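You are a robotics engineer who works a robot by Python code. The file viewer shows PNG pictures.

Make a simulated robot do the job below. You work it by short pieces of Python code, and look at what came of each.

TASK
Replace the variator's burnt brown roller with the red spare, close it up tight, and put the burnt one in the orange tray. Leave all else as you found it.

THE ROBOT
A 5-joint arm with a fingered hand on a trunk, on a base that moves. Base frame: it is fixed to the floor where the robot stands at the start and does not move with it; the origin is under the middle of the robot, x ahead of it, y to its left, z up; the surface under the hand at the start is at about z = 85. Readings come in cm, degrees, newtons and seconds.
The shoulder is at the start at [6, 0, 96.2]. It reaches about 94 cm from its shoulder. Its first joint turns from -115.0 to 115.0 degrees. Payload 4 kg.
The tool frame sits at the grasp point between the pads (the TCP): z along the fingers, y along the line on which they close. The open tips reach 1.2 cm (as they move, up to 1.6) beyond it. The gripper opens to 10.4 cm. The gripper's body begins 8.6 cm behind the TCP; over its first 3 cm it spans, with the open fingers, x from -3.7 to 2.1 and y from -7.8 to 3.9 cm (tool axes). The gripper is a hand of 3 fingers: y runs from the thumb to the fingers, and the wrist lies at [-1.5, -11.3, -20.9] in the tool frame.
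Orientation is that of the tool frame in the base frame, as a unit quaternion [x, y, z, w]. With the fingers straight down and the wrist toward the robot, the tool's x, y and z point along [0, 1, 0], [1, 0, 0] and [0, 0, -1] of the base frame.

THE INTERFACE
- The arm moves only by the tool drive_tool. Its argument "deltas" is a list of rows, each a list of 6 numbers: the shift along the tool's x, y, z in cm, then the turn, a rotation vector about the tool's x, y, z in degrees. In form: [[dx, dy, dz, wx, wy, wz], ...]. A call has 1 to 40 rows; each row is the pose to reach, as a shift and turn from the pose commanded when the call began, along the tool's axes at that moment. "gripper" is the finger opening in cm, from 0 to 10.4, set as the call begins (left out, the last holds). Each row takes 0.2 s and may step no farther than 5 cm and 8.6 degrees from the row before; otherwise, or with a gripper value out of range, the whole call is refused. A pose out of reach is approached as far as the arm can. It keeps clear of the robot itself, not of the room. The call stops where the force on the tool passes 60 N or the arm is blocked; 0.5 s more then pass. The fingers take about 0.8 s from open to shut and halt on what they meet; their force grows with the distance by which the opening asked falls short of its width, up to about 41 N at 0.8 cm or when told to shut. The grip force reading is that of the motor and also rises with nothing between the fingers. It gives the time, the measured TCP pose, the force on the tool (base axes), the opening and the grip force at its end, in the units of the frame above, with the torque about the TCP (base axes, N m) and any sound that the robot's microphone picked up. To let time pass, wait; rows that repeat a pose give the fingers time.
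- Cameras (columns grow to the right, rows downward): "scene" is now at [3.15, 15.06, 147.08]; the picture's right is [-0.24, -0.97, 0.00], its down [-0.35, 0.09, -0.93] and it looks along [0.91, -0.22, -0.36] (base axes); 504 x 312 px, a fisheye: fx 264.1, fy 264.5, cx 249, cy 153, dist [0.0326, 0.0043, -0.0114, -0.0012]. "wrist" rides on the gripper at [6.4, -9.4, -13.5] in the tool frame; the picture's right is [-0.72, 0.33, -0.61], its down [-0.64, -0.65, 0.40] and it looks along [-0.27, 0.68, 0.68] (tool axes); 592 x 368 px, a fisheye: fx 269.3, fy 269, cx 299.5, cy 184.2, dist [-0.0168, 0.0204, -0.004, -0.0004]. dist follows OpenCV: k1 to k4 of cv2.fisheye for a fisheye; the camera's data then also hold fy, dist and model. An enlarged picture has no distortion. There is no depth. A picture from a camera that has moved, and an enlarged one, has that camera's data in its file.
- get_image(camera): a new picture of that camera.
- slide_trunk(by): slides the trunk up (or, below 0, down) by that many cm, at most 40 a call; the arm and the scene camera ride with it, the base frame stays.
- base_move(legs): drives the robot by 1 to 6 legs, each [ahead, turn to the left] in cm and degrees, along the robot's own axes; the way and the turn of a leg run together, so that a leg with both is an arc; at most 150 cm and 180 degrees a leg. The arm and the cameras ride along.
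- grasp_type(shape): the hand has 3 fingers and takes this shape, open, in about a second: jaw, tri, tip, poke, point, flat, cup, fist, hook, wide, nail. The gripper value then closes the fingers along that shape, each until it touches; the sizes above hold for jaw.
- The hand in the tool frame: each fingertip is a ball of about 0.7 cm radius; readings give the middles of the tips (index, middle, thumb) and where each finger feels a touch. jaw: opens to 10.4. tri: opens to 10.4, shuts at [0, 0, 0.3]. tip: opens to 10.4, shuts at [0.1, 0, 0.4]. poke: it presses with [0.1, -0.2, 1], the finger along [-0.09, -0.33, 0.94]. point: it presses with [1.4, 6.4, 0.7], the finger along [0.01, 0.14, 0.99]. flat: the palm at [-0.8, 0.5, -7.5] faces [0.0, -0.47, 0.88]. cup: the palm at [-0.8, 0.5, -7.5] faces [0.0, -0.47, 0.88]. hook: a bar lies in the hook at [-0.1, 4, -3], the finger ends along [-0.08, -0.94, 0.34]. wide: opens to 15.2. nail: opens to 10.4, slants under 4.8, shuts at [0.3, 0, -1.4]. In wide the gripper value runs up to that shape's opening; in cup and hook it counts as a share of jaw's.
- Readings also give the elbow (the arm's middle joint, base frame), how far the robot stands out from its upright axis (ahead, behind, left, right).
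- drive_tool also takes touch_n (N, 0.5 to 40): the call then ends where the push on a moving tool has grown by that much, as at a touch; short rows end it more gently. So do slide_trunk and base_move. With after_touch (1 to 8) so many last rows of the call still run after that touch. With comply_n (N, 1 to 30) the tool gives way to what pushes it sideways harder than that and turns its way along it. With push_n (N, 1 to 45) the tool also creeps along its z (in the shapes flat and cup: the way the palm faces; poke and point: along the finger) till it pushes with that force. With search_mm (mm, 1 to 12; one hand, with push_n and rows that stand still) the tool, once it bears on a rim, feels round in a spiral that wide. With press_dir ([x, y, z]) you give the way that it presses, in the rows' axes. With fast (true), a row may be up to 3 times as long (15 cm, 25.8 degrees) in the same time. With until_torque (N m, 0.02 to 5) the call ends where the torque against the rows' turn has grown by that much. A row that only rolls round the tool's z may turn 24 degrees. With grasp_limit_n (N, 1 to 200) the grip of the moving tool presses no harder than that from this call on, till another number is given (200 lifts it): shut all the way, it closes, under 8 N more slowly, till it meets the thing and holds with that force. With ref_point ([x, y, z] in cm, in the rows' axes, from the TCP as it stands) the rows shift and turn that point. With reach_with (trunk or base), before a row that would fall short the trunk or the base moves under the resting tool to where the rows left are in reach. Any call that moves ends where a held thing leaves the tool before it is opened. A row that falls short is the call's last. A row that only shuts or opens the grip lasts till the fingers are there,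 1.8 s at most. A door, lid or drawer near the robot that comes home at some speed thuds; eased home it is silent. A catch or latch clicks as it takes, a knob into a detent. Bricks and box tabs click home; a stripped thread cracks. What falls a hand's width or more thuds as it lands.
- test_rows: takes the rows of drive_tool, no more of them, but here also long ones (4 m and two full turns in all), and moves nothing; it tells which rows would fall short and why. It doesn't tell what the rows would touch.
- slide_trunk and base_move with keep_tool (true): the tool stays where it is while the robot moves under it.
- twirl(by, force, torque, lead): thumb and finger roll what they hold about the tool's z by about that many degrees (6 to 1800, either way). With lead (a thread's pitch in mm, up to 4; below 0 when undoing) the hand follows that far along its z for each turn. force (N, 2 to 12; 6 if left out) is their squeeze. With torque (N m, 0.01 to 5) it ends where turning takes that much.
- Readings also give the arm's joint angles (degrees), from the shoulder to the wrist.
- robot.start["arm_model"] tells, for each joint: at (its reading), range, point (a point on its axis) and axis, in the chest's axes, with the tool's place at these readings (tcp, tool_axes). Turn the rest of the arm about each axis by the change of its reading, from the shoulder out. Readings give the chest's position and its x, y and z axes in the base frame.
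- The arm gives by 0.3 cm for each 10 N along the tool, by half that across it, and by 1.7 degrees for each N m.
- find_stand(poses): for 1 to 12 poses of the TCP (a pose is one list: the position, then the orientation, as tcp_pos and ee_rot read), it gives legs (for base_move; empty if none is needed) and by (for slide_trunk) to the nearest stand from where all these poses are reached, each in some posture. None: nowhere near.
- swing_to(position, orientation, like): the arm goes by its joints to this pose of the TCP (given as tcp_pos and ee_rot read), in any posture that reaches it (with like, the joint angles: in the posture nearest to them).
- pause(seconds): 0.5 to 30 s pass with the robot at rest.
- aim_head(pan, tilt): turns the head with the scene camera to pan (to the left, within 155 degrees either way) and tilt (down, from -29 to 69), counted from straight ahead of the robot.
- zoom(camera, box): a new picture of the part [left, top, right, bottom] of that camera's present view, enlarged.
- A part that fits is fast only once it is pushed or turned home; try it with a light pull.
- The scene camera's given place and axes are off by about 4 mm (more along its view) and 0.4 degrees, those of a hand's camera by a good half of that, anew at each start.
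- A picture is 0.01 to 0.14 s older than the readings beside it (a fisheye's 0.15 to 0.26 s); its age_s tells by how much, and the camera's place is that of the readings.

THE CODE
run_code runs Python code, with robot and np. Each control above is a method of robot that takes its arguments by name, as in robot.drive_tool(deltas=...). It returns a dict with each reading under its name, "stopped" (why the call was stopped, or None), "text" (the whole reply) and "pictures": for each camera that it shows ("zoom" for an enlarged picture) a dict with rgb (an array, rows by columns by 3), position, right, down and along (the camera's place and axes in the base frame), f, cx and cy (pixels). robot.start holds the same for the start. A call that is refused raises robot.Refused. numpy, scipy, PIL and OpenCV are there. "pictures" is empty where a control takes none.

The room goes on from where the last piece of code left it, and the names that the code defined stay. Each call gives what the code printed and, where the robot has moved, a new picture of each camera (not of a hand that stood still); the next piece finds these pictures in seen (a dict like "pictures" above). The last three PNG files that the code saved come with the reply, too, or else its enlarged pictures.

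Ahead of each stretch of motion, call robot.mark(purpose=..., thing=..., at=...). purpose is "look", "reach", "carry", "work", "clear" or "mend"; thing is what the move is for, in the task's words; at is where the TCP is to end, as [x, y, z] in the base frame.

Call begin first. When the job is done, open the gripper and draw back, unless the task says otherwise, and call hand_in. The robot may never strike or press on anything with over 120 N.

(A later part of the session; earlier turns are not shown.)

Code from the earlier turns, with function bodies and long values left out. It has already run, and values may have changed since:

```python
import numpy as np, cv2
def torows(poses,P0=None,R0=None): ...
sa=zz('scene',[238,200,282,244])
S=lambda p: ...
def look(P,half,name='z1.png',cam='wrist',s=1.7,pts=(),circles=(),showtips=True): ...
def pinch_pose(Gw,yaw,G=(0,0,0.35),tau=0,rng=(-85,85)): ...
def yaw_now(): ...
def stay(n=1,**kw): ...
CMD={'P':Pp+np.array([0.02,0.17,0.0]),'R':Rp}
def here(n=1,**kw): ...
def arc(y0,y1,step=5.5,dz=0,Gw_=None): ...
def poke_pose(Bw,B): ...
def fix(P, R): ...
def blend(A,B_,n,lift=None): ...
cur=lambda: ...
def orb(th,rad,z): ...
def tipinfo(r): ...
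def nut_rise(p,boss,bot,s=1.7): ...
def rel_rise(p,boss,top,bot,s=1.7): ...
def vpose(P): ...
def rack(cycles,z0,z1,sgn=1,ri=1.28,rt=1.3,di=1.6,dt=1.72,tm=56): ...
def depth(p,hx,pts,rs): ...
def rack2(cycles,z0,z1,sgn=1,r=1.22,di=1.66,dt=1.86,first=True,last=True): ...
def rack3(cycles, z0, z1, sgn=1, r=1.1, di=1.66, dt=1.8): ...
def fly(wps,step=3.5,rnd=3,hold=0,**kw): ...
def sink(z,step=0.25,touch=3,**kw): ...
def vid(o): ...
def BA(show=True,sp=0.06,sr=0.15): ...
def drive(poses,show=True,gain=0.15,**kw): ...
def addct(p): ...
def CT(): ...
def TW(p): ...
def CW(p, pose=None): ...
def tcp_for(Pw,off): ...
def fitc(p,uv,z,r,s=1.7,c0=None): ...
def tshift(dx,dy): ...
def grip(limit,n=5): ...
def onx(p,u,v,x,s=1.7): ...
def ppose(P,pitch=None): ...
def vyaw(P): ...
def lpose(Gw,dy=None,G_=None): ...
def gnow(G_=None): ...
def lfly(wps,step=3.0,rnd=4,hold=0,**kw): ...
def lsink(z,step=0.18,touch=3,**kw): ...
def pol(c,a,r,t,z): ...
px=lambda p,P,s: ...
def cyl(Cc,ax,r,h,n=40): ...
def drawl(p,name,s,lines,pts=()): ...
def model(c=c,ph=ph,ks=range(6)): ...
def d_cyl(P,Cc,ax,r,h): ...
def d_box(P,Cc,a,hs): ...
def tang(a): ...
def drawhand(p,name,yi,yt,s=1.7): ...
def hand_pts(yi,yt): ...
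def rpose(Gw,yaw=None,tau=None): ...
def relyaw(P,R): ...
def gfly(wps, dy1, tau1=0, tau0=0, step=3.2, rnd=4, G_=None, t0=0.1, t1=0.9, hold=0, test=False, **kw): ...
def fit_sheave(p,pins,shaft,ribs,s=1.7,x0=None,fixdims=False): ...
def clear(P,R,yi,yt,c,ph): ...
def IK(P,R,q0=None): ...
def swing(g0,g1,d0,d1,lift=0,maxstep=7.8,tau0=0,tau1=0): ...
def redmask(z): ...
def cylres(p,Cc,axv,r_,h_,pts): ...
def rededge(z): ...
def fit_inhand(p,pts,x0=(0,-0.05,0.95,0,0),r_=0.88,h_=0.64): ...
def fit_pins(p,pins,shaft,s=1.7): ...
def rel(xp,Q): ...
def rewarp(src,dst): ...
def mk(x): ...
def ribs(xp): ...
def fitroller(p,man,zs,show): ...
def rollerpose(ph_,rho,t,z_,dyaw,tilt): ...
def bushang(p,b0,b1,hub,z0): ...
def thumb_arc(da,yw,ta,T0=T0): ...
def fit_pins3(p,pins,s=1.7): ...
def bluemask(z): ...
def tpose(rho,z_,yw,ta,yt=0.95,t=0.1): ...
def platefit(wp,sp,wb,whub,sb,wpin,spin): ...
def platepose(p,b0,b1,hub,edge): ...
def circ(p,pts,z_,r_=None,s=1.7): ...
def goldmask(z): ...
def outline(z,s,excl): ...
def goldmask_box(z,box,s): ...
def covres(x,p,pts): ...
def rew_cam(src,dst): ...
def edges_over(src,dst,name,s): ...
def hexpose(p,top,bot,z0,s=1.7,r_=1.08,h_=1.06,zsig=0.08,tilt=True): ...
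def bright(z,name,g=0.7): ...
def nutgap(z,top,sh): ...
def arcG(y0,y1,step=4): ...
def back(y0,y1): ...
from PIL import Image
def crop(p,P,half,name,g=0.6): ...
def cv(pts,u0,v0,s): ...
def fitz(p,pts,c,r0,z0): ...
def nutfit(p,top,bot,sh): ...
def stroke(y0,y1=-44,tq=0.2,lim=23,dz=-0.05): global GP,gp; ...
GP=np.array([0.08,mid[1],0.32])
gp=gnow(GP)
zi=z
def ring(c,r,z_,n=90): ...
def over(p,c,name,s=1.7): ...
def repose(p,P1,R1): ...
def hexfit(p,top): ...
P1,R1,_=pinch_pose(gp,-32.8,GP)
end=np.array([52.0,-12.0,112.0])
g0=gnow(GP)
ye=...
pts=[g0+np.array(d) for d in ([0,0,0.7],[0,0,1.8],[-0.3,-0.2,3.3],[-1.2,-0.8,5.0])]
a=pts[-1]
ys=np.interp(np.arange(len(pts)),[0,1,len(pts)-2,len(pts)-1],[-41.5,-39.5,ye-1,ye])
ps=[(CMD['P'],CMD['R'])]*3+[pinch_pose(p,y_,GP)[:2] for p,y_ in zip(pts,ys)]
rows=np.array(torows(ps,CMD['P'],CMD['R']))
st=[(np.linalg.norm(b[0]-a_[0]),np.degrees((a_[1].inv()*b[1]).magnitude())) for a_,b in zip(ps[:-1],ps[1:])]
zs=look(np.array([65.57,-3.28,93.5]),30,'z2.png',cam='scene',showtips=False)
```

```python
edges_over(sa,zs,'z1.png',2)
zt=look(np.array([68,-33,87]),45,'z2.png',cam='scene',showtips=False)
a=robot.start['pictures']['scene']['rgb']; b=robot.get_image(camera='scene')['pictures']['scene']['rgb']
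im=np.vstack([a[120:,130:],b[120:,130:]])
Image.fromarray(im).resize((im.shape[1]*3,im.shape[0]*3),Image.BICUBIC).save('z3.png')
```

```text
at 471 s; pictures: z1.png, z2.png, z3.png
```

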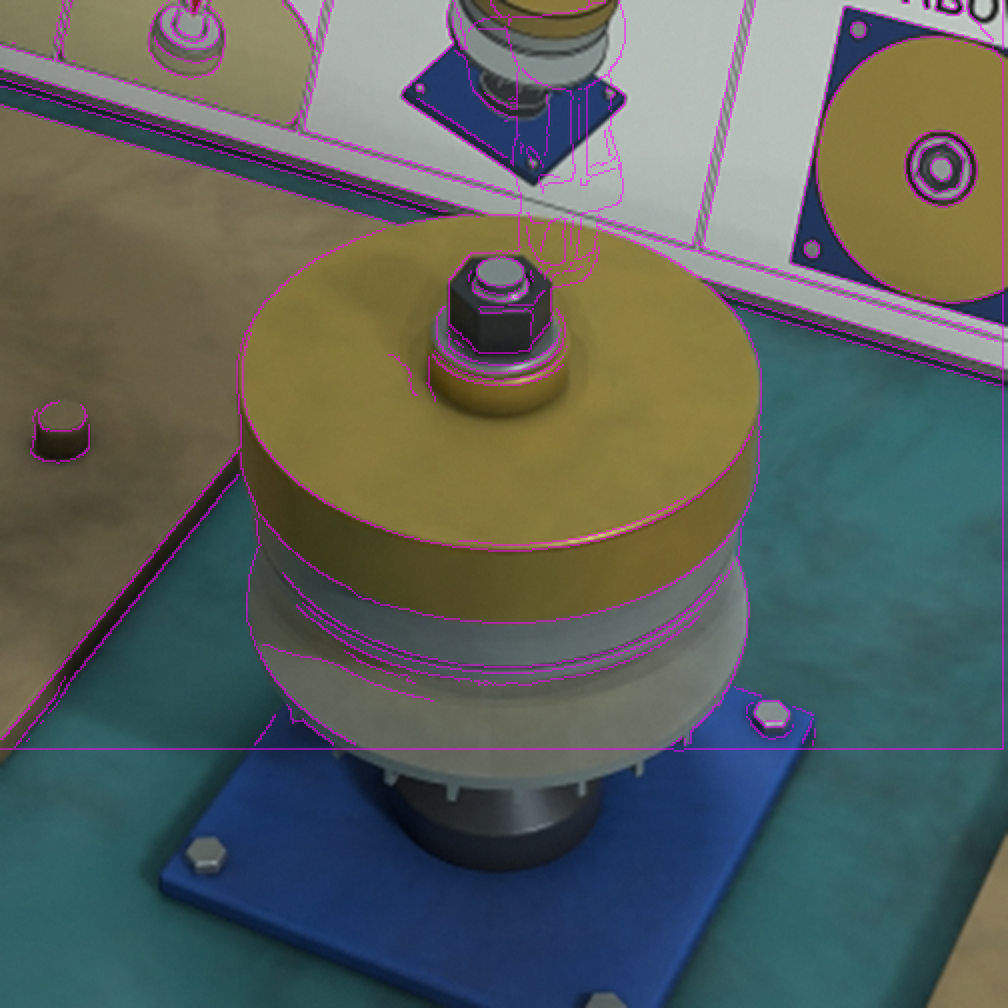

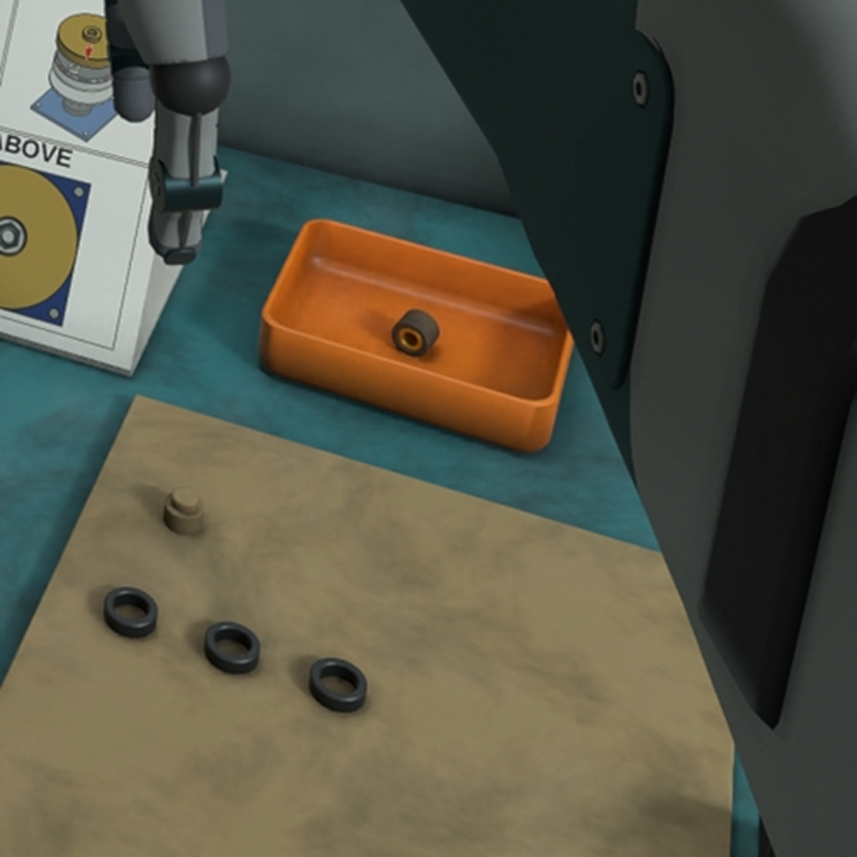

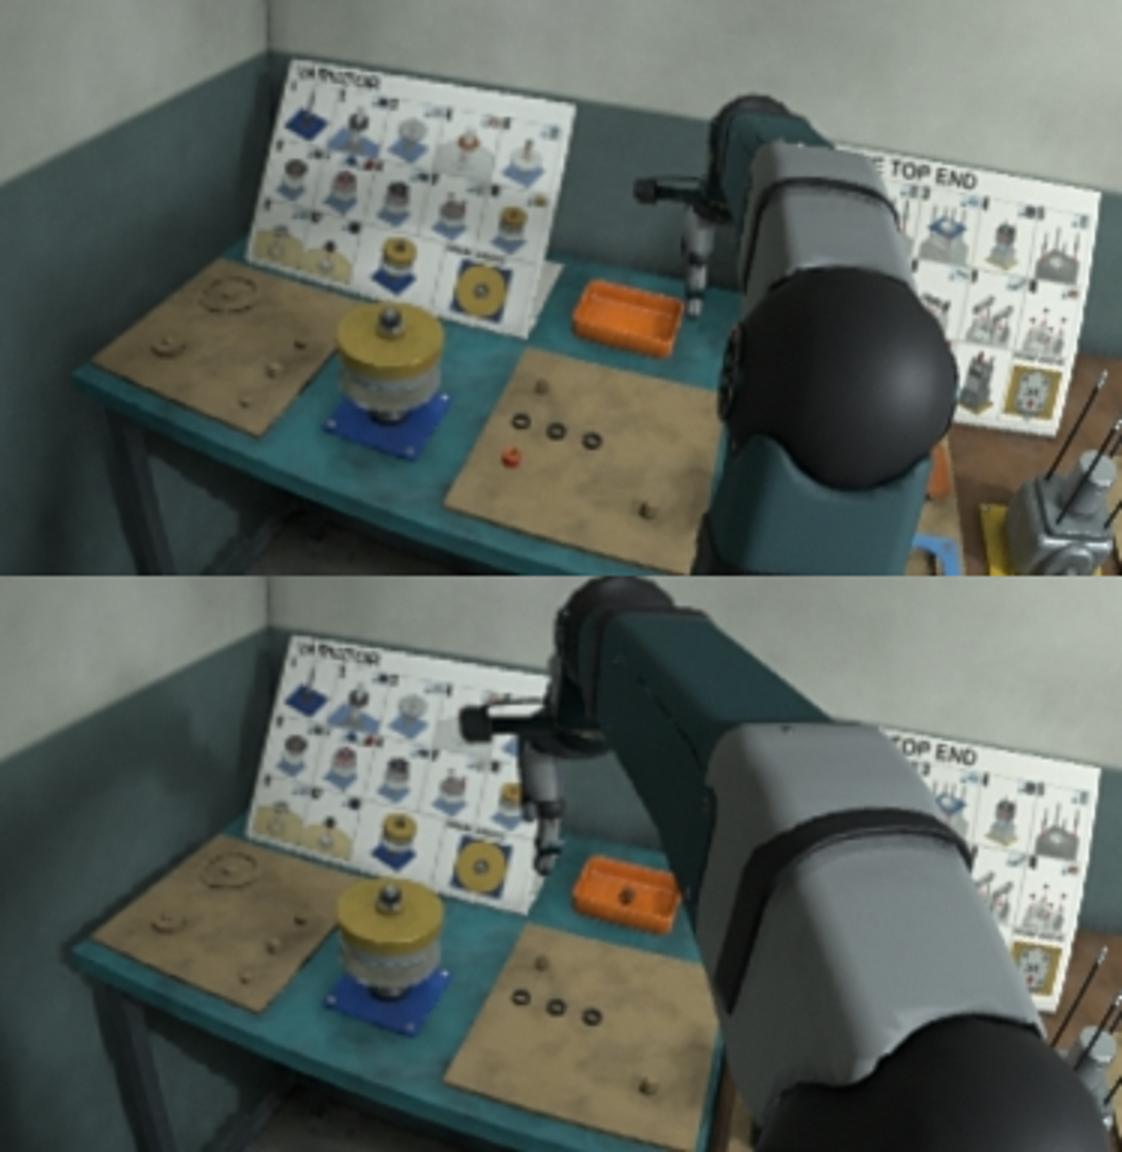

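```python
z=look(np.array([65.57,-3.28,98.3]),24,'z1.png',showtips=False); bright(z,'z1.png')
```

```text
at 471 s; pictures: z1.png
```

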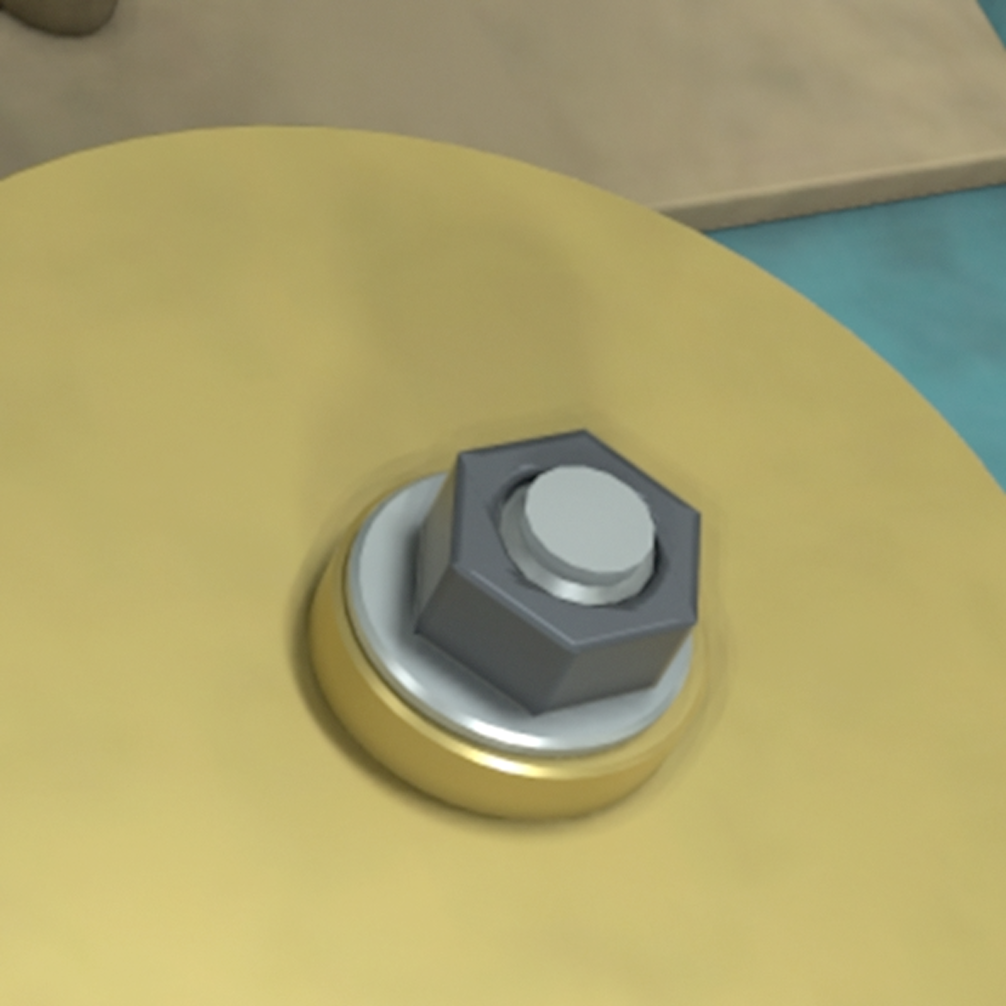

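```python
x=nutgap(z,[(585,429,0),(701,512,-1),(697,623,-2),(576,647,3),(455,566,2),(459,453,1)],[(578,465),(630,484),(655,535),(640,565),(603,574),(550,553),(524,508),(538,476)])
```

```text
nut top above shaft end -0.292  corners at 18.8  r -1.071  res 2.6  shaft [65.25 -3.56]
at 471 s; pictures: none, as the robot has not moved
```

Request:
hand_in()

```text
Handed in.
```

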